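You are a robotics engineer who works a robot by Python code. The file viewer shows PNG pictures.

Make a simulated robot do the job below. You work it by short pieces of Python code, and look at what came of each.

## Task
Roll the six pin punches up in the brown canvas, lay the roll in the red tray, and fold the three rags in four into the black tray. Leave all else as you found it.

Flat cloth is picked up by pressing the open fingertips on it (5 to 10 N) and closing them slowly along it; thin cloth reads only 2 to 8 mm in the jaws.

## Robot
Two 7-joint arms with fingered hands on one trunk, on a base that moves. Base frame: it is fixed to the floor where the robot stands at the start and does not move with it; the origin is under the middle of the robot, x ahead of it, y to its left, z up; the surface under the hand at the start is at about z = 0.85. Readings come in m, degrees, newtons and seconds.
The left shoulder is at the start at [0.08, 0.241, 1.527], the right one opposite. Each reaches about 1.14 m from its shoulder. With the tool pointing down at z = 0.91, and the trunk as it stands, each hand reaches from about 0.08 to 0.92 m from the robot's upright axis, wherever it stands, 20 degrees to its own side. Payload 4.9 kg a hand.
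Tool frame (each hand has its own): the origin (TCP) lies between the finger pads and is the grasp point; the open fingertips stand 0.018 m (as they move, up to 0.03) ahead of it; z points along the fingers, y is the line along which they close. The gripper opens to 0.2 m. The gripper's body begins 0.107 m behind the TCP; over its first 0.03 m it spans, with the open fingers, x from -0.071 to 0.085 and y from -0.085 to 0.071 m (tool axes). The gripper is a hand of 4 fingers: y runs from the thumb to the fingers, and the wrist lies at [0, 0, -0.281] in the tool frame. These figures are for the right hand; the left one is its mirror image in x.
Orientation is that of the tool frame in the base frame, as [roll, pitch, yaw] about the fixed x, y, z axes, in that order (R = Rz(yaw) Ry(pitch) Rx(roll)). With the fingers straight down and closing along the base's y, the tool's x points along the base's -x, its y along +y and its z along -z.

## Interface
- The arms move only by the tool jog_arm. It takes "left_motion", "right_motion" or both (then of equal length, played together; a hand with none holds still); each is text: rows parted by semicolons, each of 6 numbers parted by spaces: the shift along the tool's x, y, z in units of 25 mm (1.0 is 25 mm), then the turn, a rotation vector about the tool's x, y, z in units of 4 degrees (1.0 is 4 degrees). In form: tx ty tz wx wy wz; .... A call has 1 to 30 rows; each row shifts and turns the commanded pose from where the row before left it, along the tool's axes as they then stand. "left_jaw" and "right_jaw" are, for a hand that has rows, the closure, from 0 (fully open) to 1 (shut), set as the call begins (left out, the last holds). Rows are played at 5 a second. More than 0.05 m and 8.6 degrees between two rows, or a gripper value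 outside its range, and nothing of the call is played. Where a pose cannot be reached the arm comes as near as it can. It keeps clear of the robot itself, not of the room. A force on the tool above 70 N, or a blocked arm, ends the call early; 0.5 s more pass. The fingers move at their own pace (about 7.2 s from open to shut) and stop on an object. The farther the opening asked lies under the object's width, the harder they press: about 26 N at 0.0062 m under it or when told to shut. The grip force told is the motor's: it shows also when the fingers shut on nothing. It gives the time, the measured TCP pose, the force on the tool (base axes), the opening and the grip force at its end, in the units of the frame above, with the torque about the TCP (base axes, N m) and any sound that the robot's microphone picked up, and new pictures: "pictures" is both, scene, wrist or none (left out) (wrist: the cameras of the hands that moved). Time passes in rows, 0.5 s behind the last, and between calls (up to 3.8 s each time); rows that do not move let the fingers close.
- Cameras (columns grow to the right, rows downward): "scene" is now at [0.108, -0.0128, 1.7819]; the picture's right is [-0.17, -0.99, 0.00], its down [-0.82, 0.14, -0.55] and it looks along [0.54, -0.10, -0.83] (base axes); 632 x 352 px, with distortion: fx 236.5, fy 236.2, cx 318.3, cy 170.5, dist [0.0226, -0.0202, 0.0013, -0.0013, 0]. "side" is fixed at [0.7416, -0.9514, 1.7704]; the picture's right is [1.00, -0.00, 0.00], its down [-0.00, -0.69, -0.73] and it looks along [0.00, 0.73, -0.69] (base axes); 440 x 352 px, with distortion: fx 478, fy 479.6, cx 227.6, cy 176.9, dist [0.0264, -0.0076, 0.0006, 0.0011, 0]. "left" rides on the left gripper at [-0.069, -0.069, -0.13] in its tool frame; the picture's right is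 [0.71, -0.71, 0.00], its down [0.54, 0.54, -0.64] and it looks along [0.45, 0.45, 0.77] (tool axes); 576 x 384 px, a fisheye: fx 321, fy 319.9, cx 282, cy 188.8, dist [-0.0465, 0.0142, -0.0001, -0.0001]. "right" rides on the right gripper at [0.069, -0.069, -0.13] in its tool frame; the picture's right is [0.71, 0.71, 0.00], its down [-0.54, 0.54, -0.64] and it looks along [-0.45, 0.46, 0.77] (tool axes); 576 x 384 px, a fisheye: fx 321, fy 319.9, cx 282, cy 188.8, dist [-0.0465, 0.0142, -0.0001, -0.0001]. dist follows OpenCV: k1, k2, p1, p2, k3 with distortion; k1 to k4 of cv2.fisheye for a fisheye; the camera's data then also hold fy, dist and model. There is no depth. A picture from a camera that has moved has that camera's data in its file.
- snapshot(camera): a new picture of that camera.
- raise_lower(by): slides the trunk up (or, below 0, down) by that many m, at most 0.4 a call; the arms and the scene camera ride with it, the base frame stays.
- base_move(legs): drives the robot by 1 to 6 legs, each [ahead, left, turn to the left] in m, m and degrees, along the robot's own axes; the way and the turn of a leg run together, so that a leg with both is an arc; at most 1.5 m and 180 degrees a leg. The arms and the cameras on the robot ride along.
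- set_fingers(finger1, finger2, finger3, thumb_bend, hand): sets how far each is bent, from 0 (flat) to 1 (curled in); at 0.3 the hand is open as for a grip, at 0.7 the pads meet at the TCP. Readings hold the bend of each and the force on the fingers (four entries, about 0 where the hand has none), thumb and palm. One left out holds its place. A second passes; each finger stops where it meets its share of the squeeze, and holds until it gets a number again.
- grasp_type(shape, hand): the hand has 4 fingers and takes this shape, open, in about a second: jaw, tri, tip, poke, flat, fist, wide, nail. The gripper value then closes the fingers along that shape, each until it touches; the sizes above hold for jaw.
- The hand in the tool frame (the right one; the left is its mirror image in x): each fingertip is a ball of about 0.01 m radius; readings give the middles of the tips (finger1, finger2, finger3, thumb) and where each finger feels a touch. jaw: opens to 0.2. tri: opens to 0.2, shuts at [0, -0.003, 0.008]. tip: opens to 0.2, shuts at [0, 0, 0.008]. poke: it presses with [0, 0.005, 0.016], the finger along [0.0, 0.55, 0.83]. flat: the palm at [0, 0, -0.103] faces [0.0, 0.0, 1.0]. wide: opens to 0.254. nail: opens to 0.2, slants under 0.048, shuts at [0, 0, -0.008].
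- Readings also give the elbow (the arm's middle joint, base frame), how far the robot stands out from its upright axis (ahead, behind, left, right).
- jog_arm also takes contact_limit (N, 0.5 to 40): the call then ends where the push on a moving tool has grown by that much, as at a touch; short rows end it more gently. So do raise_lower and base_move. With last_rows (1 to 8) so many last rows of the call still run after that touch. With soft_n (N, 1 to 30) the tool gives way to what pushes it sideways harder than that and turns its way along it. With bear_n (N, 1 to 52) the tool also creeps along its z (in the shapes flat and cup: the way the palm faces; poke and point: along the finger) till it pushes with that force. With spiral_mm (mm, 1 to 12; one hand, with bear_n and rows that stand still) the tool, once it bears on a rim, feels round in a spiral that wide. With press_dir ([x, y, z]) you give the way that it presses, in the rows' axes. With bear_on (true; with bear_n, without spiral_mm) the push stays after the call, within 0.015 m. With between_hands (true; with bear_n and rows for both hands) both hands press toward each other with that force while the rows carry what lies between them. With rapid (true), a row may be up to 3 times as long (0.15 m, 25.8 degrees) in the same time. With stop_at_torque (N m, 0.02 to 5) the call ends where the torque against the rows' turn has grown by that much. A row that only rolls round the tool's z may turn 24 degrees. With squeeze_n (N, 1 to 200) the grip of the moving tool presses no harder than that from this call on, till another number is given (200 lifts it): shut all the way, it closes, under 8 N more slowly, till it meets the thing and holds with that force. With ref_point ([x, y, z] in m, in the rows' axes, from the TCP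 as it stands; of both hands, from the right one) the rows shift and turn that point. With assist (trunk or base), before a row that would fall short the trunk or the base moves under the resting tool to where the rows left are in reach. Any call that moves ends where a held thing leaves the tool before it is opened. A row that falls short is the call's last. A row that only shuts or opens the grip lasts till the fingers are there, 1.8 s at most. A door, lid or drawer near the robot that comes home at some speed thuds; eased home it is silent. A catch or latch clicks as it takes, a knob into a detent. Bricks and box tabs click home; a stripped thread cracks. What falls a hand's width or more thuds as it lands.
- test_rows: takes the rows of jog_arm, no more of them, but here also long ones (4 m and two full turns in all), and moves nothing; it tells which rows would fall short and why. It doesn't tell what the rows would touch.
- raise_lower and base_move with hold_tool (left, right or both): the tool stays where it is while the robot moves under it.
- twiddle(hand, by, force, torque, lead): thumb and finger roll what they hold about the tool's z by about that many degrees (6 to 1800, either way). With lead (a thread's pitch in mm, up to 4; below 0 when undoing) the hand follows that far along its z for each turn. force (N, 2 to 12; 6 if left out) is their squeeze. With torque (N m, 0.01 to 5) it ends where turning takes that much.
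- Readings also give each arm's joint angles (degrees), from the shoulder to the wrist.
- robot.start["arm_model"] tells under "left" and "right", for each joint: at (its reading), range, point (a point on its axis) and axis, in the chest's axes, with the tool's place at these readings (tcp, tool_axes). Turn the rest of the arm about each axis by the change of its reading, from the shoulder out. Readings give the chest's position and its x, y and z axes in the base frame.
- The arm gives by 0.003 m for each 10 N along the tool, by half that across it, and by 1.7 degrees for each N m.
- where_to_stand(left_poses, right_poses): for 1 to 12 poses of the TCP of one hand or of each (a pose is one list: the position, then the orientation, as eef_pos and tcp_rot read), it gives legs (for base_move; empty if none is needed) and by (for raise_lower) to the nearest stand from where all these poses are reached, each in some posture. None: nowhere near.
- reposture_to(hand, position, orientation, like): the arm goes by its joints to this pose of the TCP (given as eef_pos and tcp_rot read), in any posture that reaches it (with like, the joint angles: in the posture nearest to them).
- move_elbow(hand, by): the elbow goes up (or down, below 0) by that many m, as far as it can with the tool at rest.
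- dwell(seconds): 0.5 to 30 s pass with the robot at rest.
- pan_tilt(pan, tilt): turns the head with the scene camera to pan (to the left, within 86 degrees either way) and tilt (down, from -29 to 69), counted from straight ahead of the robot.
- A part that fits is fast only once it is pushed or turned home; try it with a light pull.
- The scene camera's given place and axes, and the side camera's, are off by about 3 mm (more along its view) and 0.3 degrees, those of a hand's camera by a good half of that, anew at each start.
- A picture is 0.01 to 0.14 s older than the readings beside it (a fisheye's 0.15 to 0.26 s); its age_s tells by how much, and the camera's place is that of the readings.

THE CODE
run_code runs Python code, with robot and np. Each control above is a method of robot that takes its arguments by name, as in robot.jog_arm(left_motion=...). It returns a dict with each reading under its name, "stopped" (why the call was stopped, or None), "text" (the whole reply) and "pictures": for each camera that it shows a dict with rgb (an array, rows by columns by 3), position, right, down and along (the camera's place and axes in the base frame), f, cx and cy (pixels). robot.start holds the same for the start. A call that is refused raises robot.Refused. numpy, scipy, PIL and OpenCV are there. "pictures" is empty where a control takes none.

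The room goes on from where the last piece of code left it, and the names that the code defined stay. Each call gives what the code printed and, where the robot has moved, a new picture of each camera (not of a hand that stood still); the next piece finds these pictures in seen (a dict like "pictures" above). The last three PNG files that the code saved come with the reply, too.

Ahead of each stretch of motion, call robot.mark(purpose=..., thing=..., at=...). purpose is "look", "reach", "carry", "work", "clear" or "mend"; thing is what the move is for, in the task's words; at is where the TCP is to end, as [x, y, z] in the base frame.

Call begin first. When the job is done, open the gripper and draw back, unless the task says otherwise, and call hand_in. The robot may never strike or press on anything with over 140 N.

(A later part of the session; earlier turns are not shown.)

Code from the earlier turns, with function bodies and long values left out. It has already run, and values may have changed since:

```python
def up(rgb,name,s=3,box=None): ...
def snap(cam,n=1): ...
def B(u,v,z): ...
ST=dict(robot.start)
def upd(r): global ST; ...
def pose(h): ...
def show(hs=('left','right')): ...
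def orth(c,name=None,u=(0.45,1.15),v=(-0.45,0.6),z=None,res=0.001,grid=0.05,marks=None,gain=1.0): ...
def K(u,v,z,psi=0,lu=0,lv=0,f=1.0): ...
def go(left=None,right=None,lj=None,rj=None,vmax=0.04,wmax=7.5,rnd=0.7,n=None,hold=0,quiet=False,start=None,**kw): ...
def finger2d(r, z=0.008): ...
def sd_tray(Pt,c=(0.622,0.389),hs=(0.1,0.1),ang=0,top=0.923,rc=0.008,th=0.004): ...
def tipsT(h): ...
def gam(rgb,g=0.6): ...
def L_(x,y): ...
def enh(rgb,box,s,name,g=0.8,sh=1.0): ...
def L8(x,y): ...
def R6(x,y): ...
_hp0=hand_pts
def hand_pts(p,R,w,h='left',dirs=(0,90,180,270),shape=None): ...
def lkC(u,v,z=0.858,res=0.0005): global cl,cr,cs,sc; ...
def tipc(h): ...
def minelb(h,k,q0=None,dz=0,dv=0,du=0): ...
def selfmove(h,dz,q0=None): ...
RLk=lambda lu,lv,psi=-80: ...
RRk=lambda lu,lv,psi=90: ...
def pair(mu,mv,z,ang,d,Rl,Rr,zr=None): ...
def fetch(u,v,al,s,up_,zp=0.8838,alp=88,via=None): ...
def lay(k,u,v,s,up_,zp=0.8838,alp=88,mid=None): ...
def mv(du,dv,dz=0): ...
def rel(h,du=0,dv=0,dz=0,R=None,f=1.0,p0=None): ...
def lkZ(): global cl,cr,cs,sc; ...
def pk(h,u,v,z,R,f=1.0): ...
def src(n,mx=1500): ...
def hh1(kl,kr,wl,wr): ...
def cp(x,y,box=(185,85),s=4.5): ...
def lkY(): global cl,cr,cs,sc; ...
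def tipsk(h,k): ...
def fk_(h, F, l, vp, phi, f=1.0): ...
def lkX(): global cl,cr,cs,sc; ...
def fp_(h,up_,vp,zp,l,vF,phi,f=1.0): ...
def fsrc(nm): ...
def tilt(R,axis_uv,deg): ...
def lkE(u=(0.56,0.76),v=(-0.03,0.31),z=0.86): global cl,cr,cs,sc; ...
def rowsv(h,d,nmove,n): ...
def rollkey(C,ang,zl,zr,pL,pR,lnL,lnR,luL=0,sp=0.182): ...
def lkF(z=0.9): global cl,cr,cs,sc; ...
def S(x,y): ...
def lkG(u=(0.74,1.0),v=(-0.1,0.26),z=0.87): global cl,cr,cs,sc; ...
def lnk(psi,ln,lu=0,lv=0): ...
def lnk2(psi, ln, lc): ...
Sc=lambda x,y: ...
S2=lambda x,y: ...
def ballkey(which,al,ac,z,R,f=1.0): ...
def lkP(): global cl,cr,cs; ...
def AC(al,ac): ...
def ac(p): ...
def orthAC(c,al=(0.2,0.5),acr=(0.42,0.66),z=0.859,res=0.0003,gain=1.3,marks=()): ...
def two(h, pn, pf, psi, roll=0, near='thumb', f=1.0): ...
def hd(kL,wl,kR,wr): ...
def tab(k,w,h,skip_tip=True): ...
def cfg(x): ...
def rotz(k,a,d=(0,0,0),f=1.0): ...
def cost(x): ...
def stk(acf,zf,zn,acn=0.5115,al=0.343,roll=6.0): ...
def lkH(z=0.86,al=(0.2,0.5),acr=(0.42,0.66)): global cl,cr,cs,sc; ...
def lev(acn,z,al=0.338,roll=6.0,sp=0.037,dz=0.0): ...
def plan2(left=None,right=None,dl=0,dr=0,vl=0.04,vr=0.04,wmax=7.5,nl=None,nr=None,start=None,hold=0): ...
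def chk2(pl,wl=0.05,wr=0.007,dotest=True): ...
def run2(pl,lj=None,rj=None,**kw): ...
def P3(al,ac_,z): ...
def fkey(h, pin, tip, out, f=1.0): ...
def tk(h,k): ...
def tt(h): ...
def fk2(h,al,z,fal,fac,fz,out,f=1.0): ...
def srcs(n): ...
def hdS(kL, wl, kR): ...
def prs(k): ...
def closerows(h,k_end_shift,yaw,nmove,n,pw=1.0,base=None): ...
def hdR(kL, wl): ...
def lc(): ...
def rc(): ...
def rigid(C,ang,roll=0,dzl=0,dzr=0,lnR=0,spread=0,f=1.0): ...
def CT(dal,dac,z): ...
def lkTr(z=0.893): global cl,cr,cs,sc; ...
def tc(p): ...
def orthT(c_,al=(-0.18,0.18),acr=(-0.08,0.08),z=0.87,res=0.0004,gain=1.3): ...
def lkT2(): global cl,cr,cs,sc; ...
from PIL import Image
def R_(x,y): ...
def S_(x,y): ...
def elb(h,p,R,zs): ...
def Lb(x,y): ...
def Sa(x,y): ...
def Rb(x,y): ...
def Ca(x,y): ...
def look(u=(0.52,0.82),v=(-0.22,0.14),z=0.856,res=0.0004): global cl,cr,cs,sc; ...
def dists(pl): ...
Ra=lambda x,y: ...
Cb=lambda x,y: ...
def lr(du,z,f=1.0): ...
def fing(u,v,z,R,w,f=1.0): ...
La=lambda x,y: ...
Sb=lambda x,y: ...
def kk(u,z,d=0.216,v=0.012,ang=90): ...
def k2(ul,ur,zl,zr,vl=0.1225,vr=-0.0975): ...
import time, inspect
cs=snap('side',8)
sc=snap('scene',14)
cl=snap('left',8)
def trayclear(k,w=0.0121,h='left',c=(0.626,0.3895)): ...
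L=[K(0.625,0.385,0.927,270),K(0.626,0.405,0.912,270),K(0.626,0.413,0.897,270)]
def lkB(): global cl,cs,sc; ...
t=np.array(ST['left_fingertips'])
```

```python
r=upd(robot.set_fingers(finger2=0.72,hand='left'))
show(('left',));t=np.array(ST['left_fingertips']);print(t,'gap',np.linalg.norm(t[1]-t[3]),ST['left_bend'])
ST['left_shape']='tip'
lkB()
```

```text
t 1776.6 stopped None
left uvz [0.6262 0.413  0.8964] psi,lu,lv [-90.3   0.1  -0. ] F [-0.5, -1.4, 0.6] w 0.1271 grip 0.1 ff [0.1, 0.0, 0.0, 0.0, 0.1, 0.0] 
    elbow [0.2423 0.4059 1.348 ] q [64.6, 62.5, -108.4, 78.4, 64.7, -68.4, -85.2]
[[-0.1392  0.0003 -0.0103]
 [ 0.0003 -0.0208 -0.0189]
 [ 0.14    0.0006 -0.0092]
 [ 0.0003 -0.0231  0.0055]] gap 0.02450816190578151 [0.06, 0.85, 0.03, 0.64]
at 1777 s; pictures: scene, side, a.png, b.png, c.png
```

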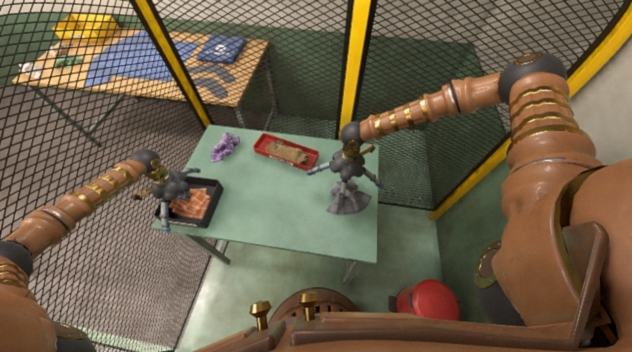

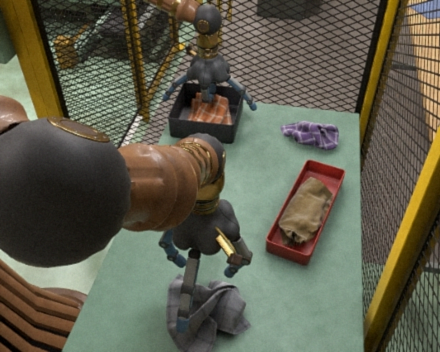

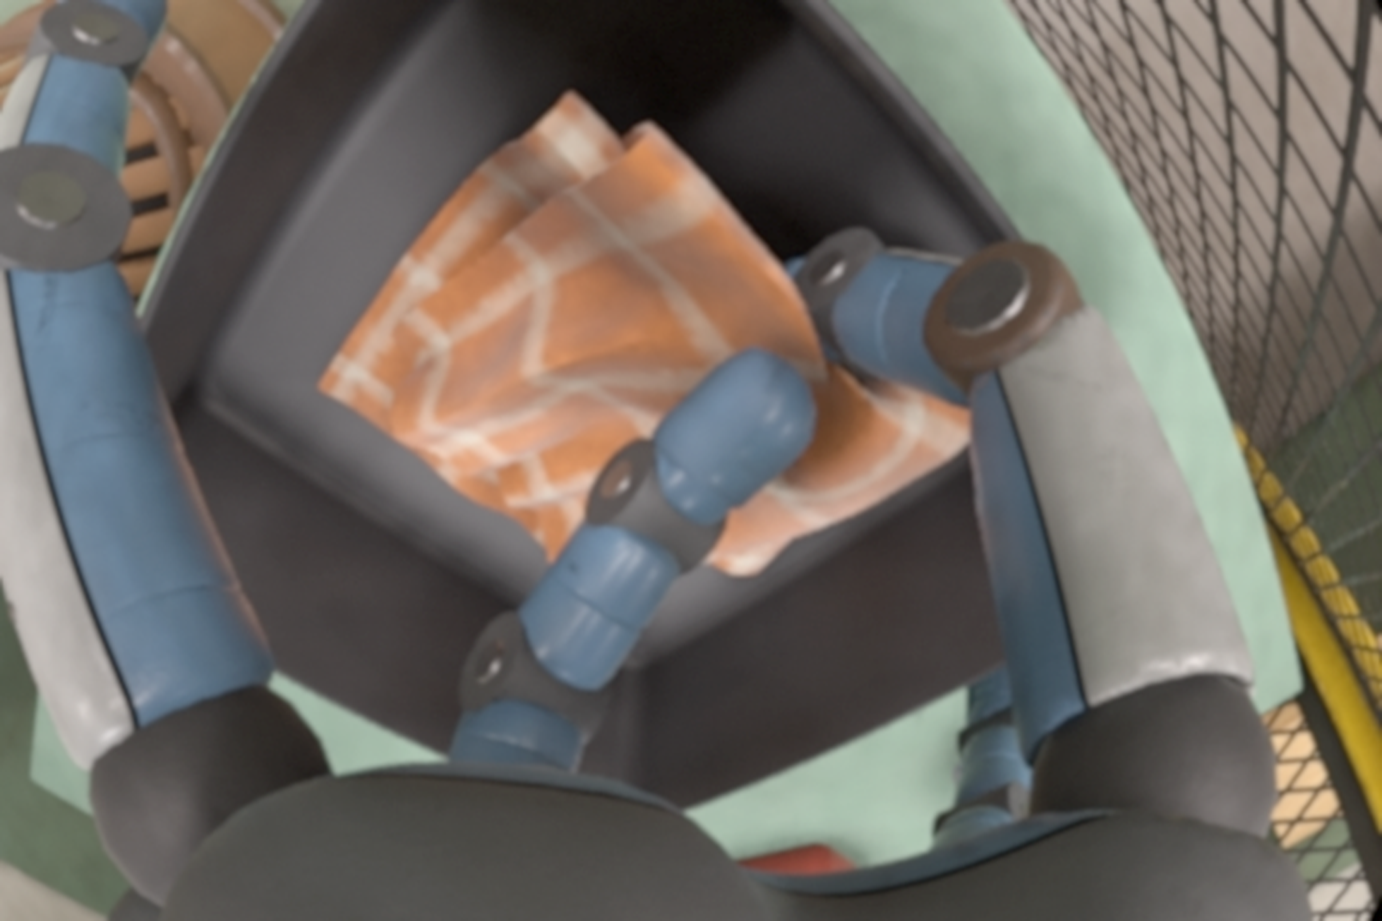

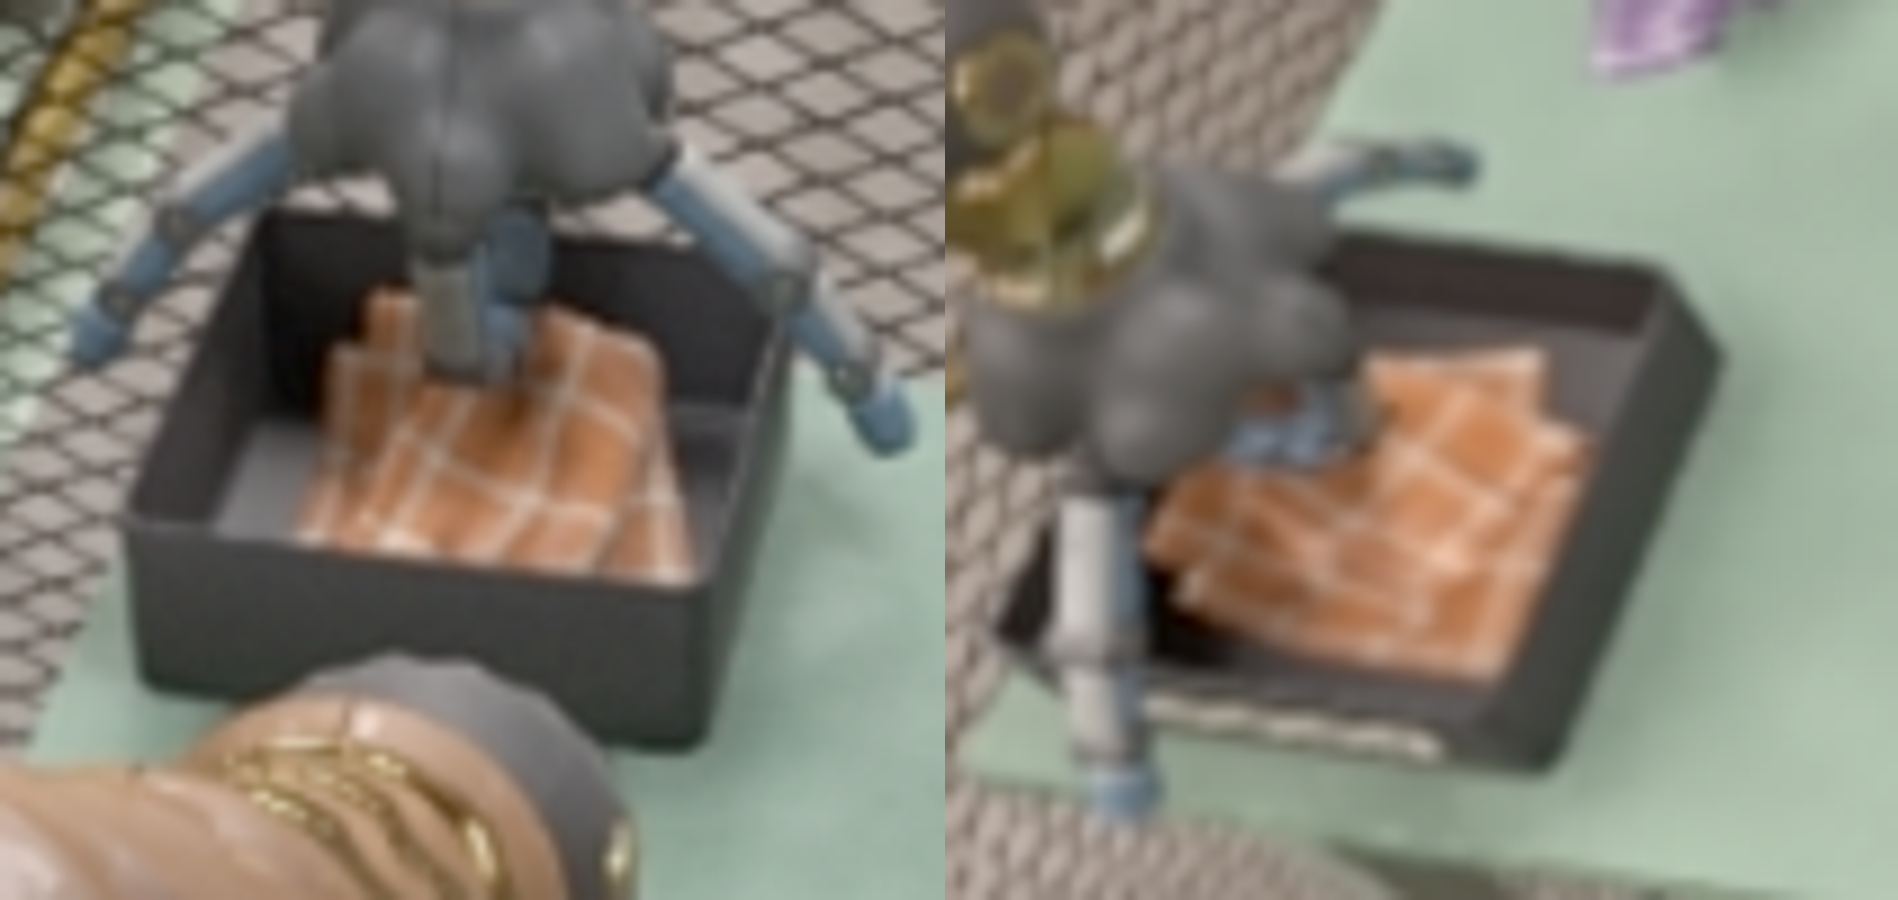

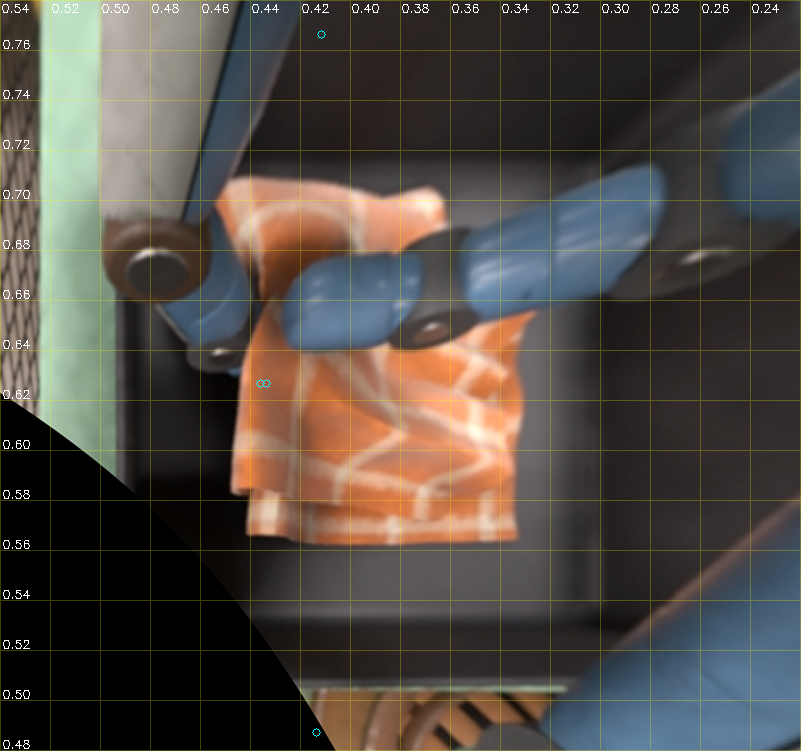

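```python
for w in (0.025,0.03,0.04,0.05): print(w,trayclear(pose('left'),w=w))
print(r['text'][:900])
```

```text
0.025 [11.9 11.7 45.1  4.2]
0.03 [11.9 11.7 43.8  2.5]
0.04 [11.9 11.7 41.3 -0.5]
0.05 [11.9 11.7 39.4 -4.2]
t: 1776.6
left_eef_pos: [0.69, 0.2944, 0.8964]
left_tcp_rot: [180.0, 0.1, -10.6]
left_wrist_force: [-0.5, -1.4, 0.6]
left_mean force: [-0.57, -1.43, 0.42]
left_torque: [0.41, -0.04, 0.04]
left_gripper_width: 0.1271
left_finger_force: 0.1
left_shape: fingers
left_bend: [0.06, 0.85, 0.03, 0.64]
left_finger forces: [0.1, 0.0, 0.0, 0.0, 0.1, 0.0]
left_fingertips: [[-0.1392, 0.0003, -0.0103], [0.0003, -0.0208, -0.0189], [0.14, 0.0006, -0.0092], [0.0003, -0.0231, 0.0055]]
left_joint angles: [64.6, 62.5, -108.4, 78.4, 64.7, -68.4, -85.2]
left_elbow: [0.311, 0.356, 1.348]
right_eef_pos: [0.7024, -0.3816, 0.9876]
right_tcp_rot: [-179.9, 0.2, -104.4]
right_wrist_force: [-1.4, -0.8, -1.6]
right_mean force: [-1.47, -0.73, -1.75]
right_torque: [0.12, -0.37, 0.11]
right_gripper_width: 0.0769
right_finger_force: 0.1
right_shape: tip
right_bend: [0.0, 0.54, 0.0, 0.55]
right_finger forces: [0.0, 0.1, 0.0
at 1777 s; pictures: none, as the robot has not moved
```

```python
r=upd(robot.set_fingers(finger2=0.6,thumb_bend=0.635,hand='left'))
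show(('left',));t=np.array(ST['left_fingertips']);print(t,'gap',np.linalg.norm(t[1]-t[3]),ST['left_bend'])
ST['left_shape']='tip'
lkB()
```

```text
t 1777.9 stopped None
left uvz [0.6262 0.4131 0.8965] psi,lu,lv [-90.3   0.1  -0. ] F [-0.5, -1.4, 0.5] w 0.1267 grip 0.0 ff [0.0, 0.0, 0.0, 0.1, 0.0, 0.1] 
    elbow [0.2423 0.4059 1.348 ] q [64.6, 62.5, -108.4, 78.4, 64.7, -68.4, -85.2]
[[-0.1392  0.0003 -0.0103]
 [ 0.0007 -0.0043 -0.0071]
 [ 0.14    0.0006 -0.0092]
 [-0.0007 -0.0224  0.0027]] gap 0.020630317496345033 [0.06, 0.78, 0.03, 0.64]
at 1780 s; pictures: scene, side, a.png, b.png, c.png
```

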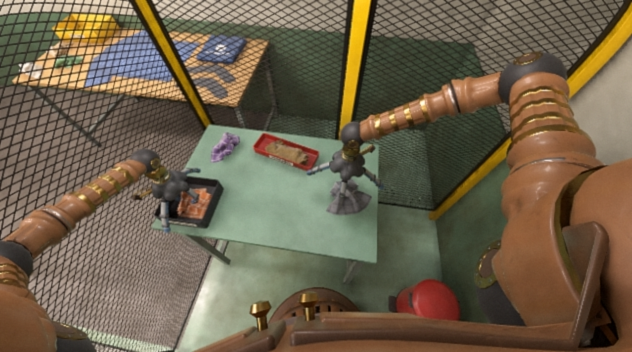

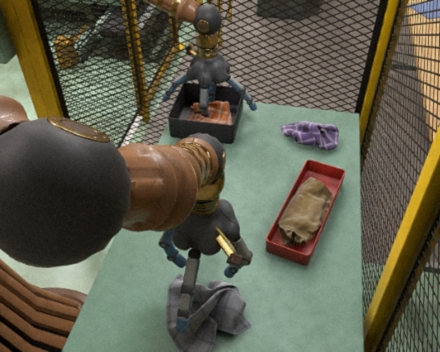

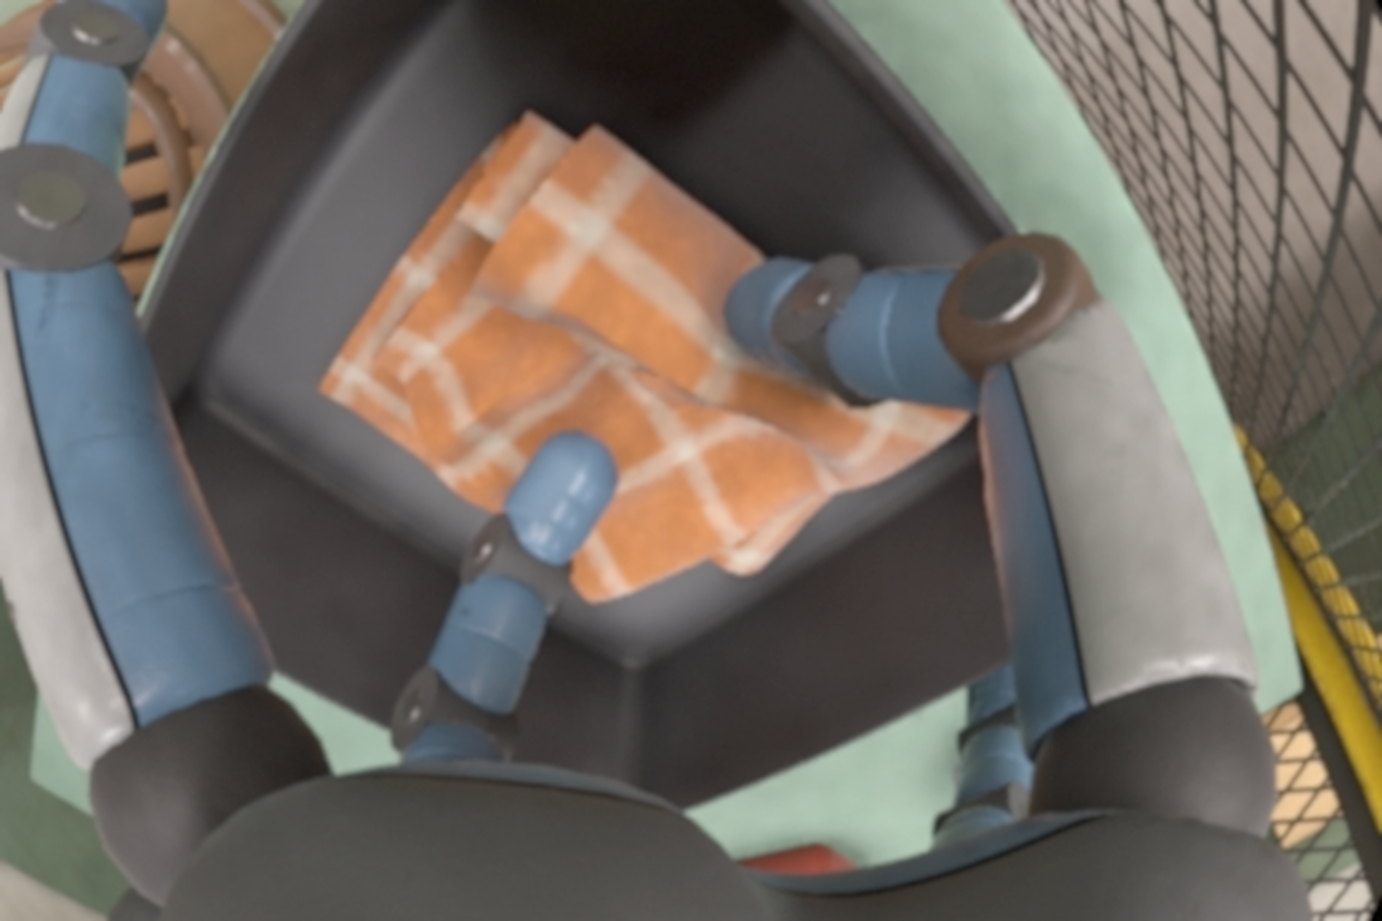

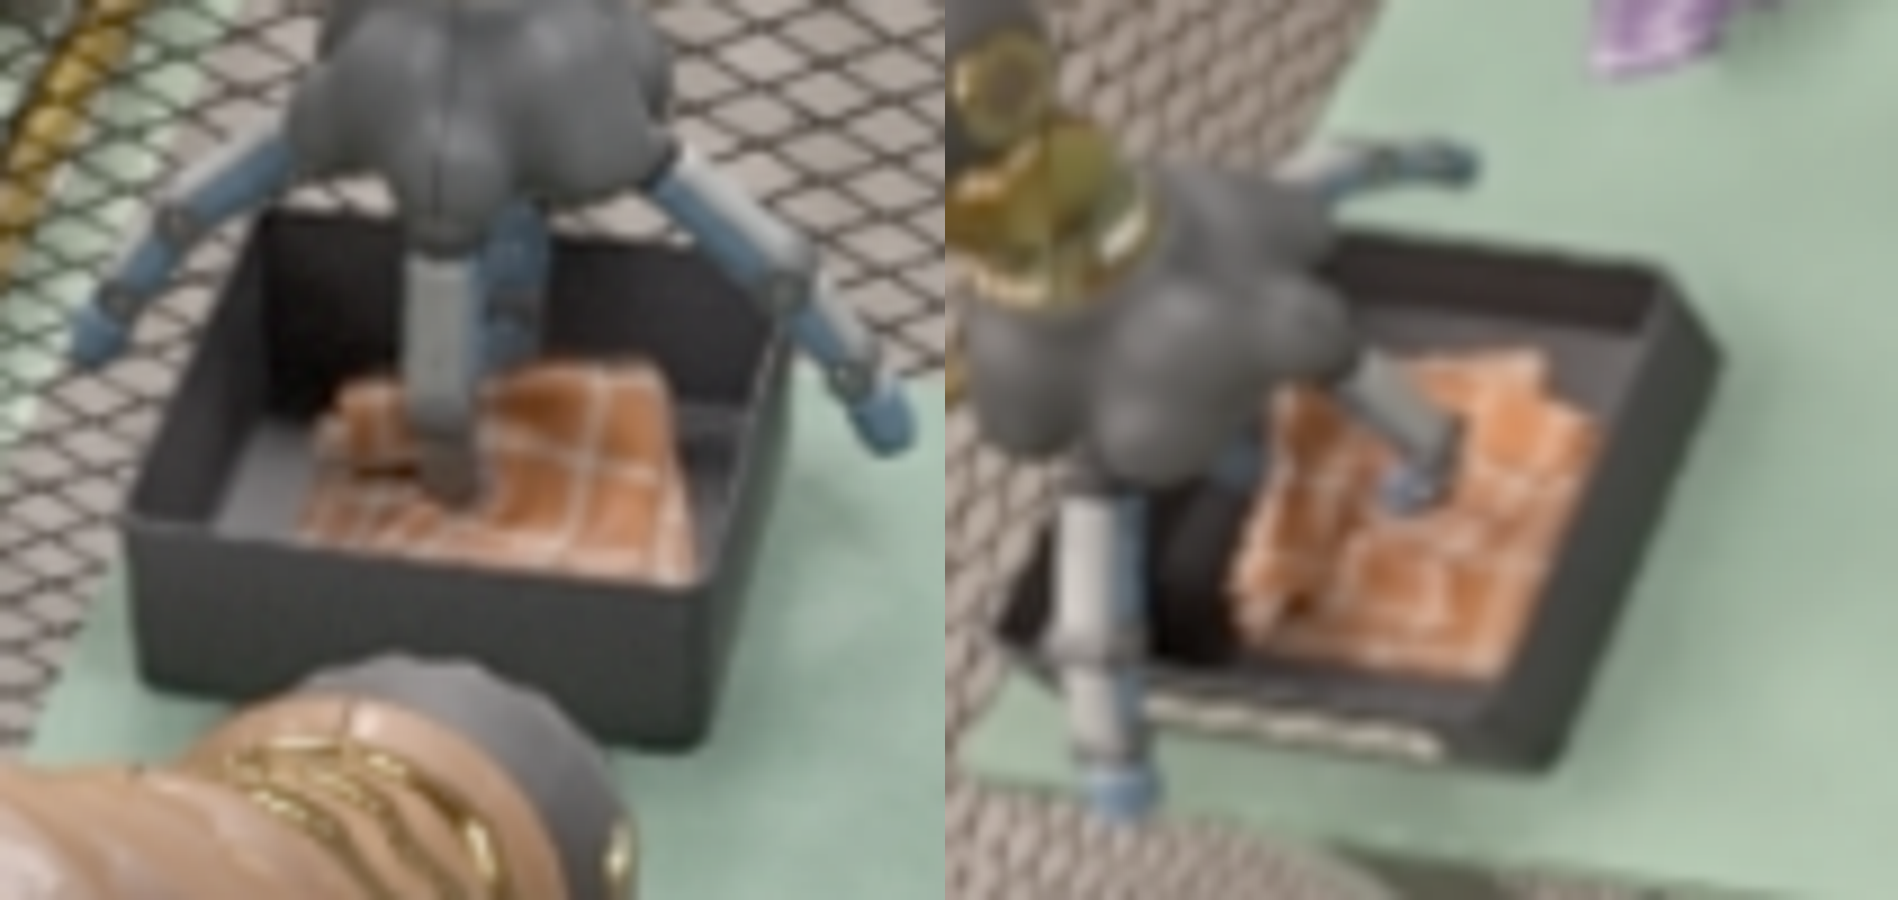

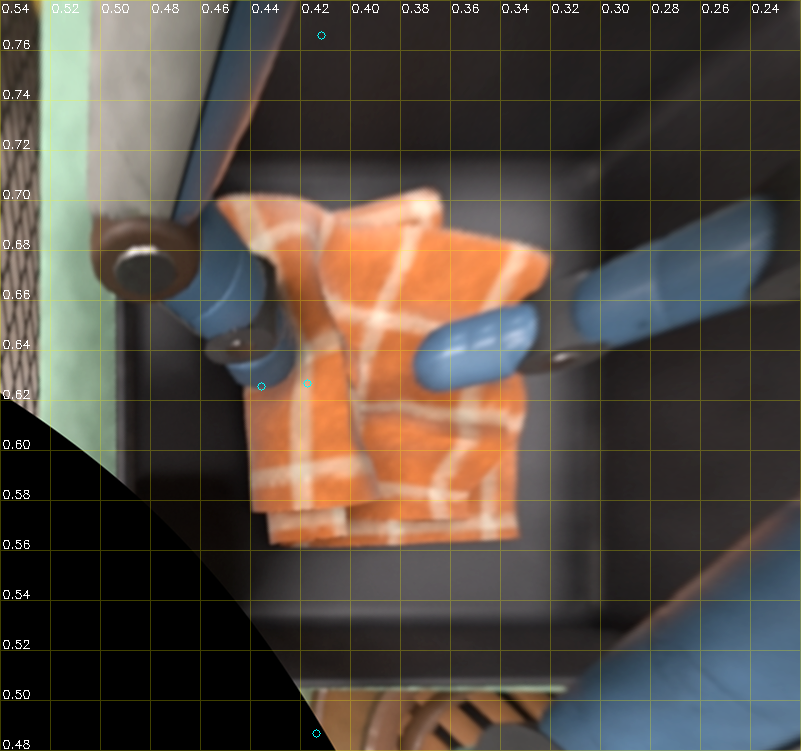

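```python
robot.mark(purpose='clear',thing='orange rag',at=[float(x) for x in B(0.626,0.415,0.945)])
r=go(left=[K(0.626,0.418,0.915,270),K(0.626,0.415,0.945,270)],vmax=0.02,hold=1)
t=np.array(ST['left_fingertips']);print(t,ST['left_bend'])
ST['left_shape']='tip'
cl0=cl
lkB()
```

```text
t 1781.0 stopped None
left uvz [0.6261 0.4148 0.9454] psi,lu,lv [-89.8   0.1   0. ] F [0.1, -1.4, -1.4] w 0.1284 grip 0.1 ff [0.0, 0.1, 0.1, 0.0, 0.1, 0.0] 
    elbow [0.2306 0.42   1.369 ] q [66.6, 65.3, -106.5, 84.1, 65.8, -72.4, -83.0]
    err left [ 0.0001 -0.0002  0.0004] 0.22 rows 6
    ["left joints allow a turn about the tool's z of: [90.0, -290.0]", 'stops so far: 1']
[[-0.1392  0.0003 -0.0103]
 [-0.0002  0.035   0.0079]
 [ 0.14    0.0006 -0.0092]
 [-0.0003 -0.0273  0.0077]] [0.06, 0.6, 0.03, 0.63]
at 1781 s; pictures: scene, left, side, a.png, b.png, c.png
```

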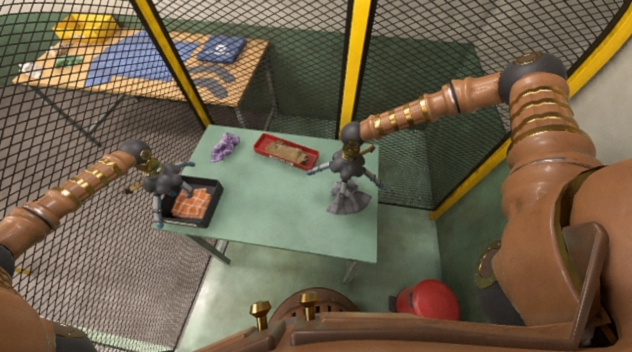

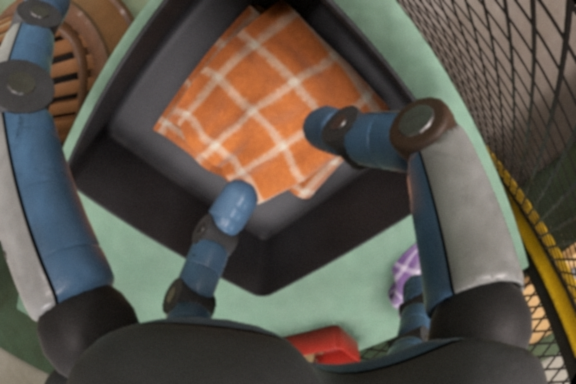

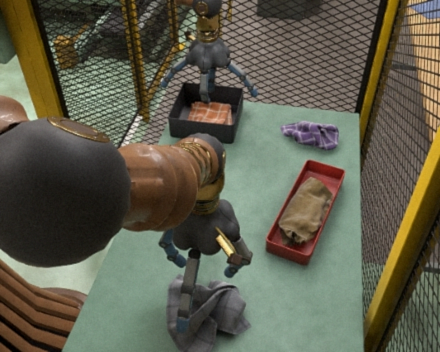

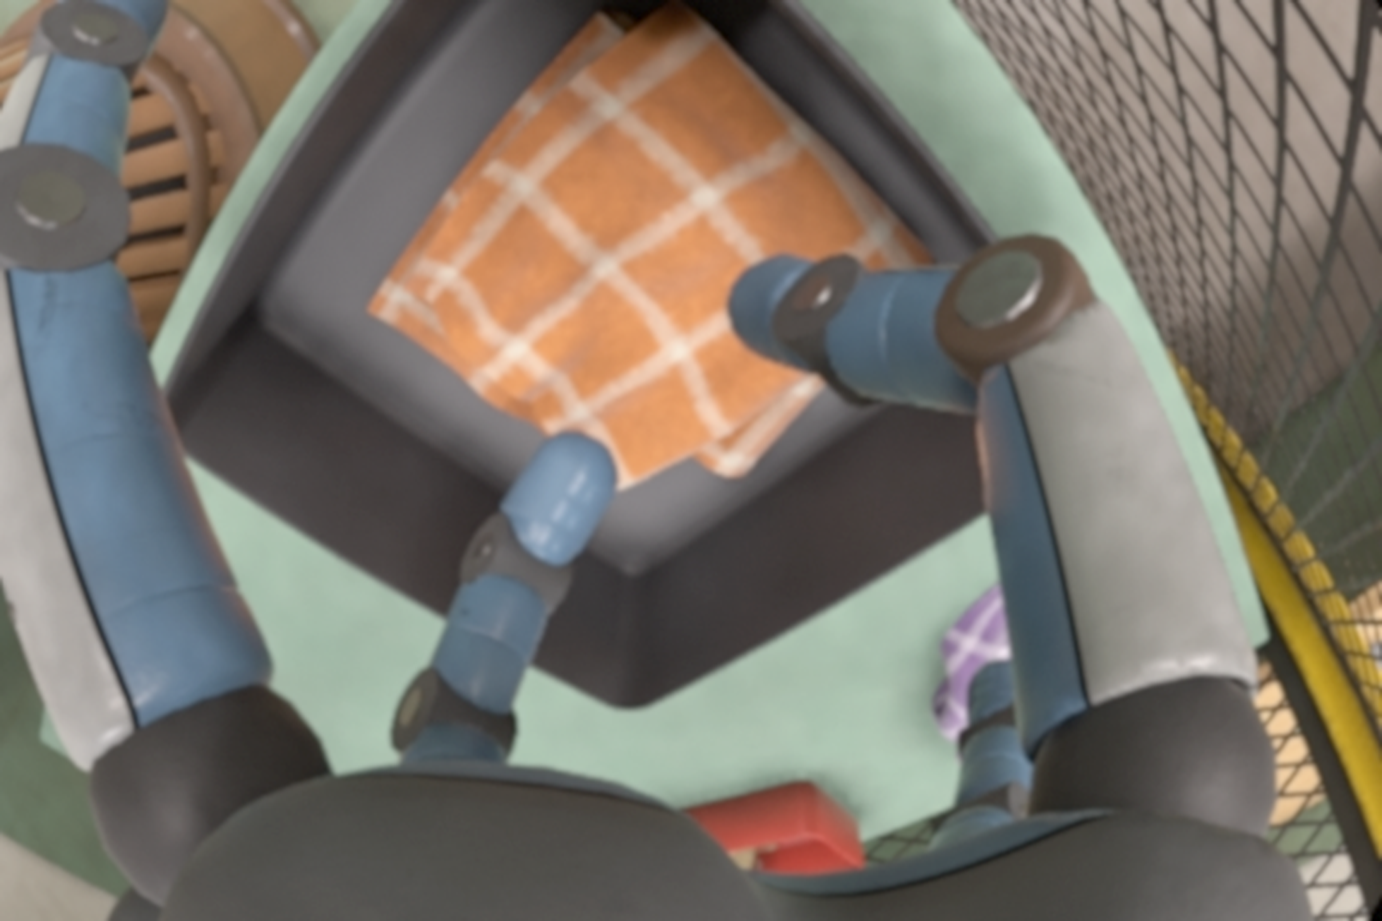

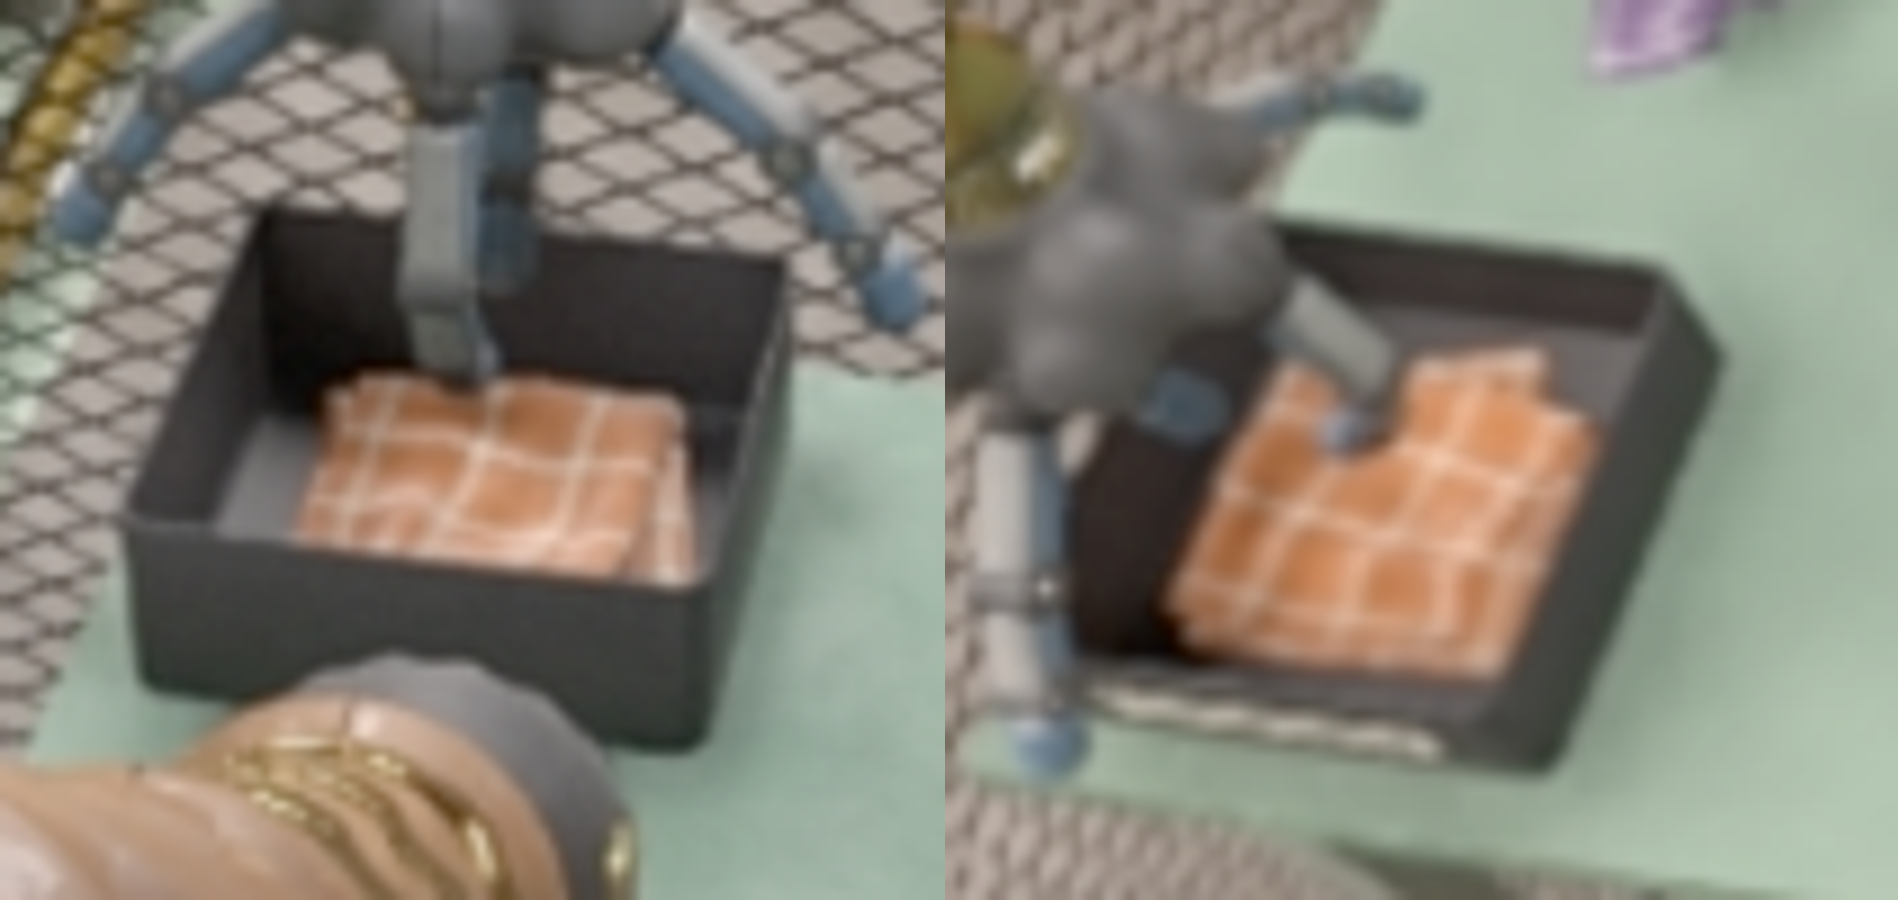

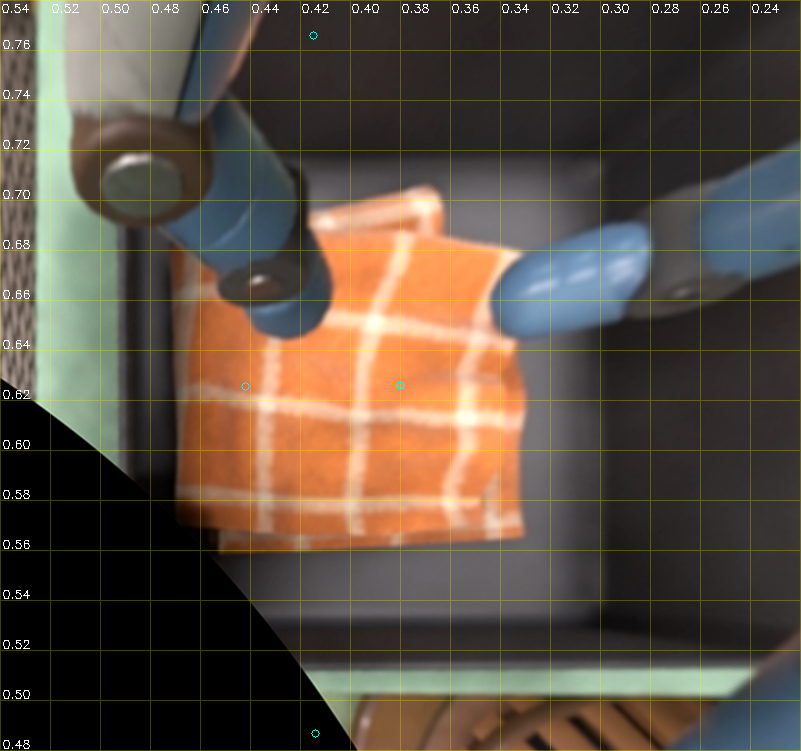

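```python
cr=snap('right',16);cs=snap('side',16);sc=snap('scene',16)
crG0=cr
up(gam(cr['rgb'][0:190,170:430],0.8),'a.png',6)
Image.fromarray(np.hstack([orth(c,None,u=(0.62,0.90),v=(-0.42,-0.14),z=0.853,res=0.0003,gain=1.5,grid=0.02) for c in (cr,sc)])).save('b.png')
print(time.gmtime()[3:5])
```

```text
(4, 5)
at 1781 s; pictures: a.png, b.png
```

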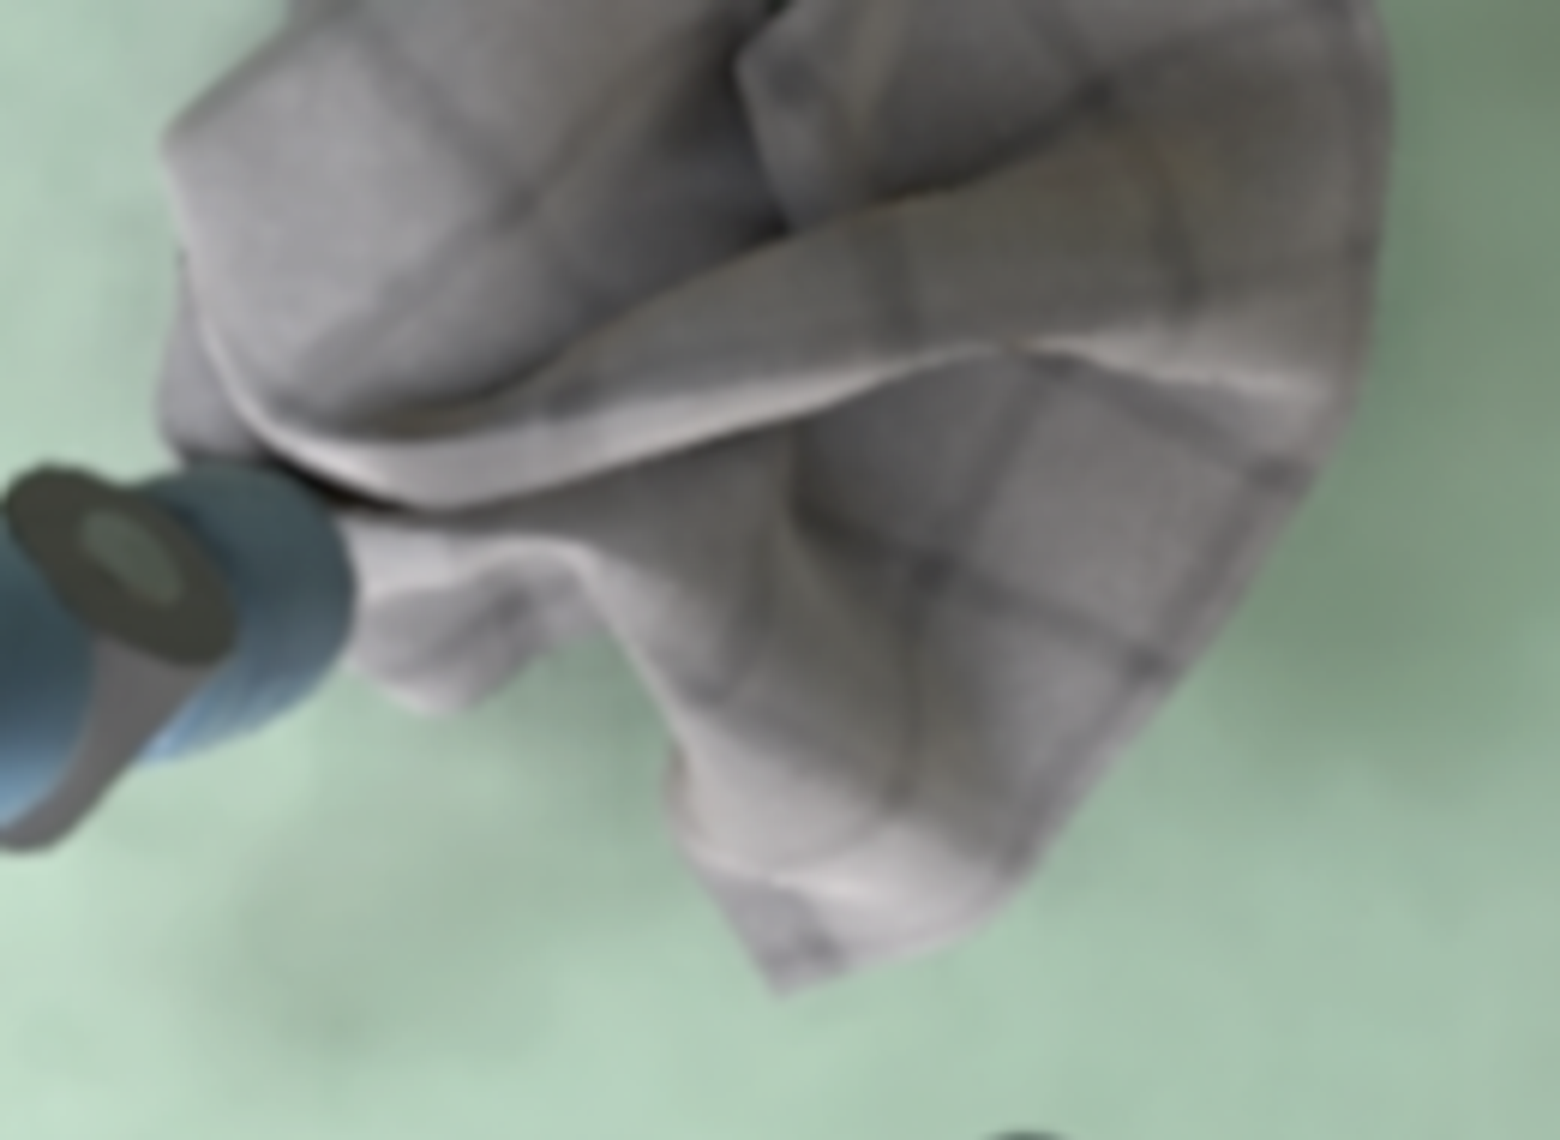

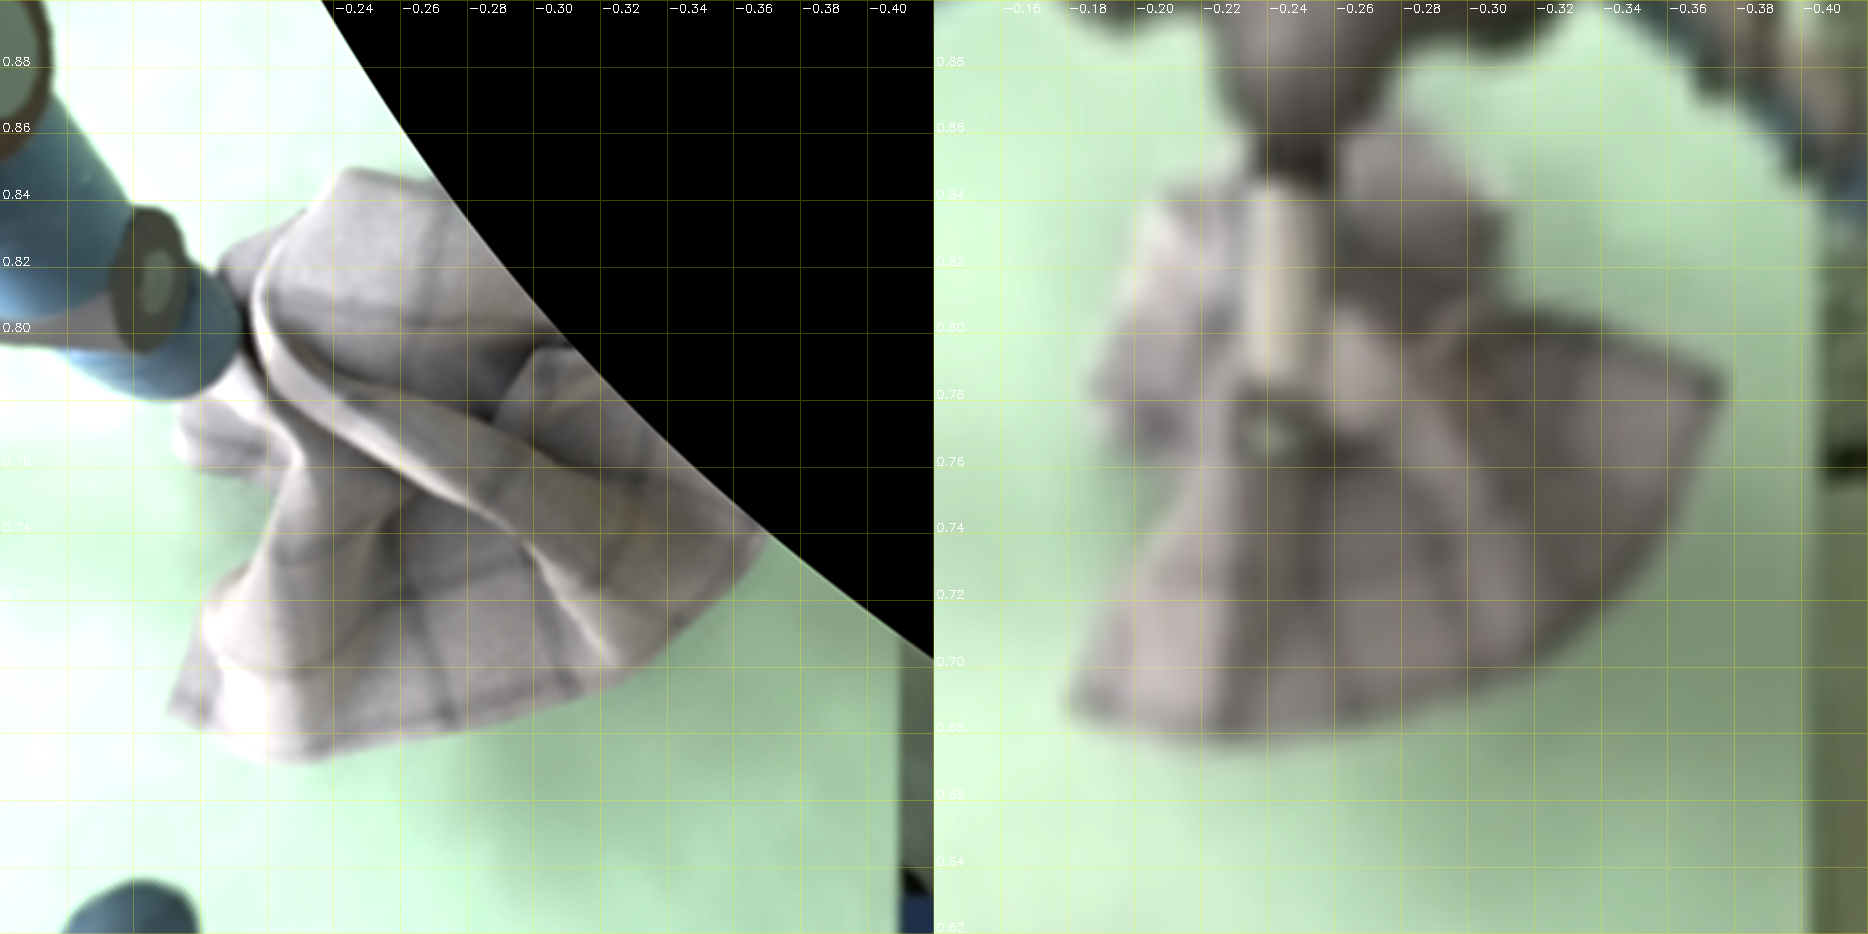

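```python
ST['left_shape']='tip'
L=[K(0.626,0.40,0.985,268),K(0.645,0.22,1.0,225),K(0.685,-0.02,0.975,165)]
Rk=[K(0.772,-0.32,0.965,222),K(0.779,-0.356,0.91,258)]
pl=plan2(L,Rk,vl=0.045,vr=0.03,dr=2)
chk2(pl,wl=0.04,wr=0.05)
```

```text
hand-hand [443, 429, 408, 387, 354, 326, 301, 280, 262, 246, 233, 223, 212, 196, 181, 161, 152]
left black,red,table,lf,bf [ 38.  151.9 100.1  64.3 338.5] [ 0 16  0  0 16]
   elbow v 0.302 0.429 q [  29.   70. -113.  100.   65.  -72. -134.]
right black,red,table,lf,bf [394.1 133.7  48.4 658.7 197.7] [ 0  0 14  0 14]
   elbow v -0.598 -0.58 q [  41.   90. -146.  101.   74.  -36. -172.]
every row is in reach
at 1781 s; pictures: scene, side
```

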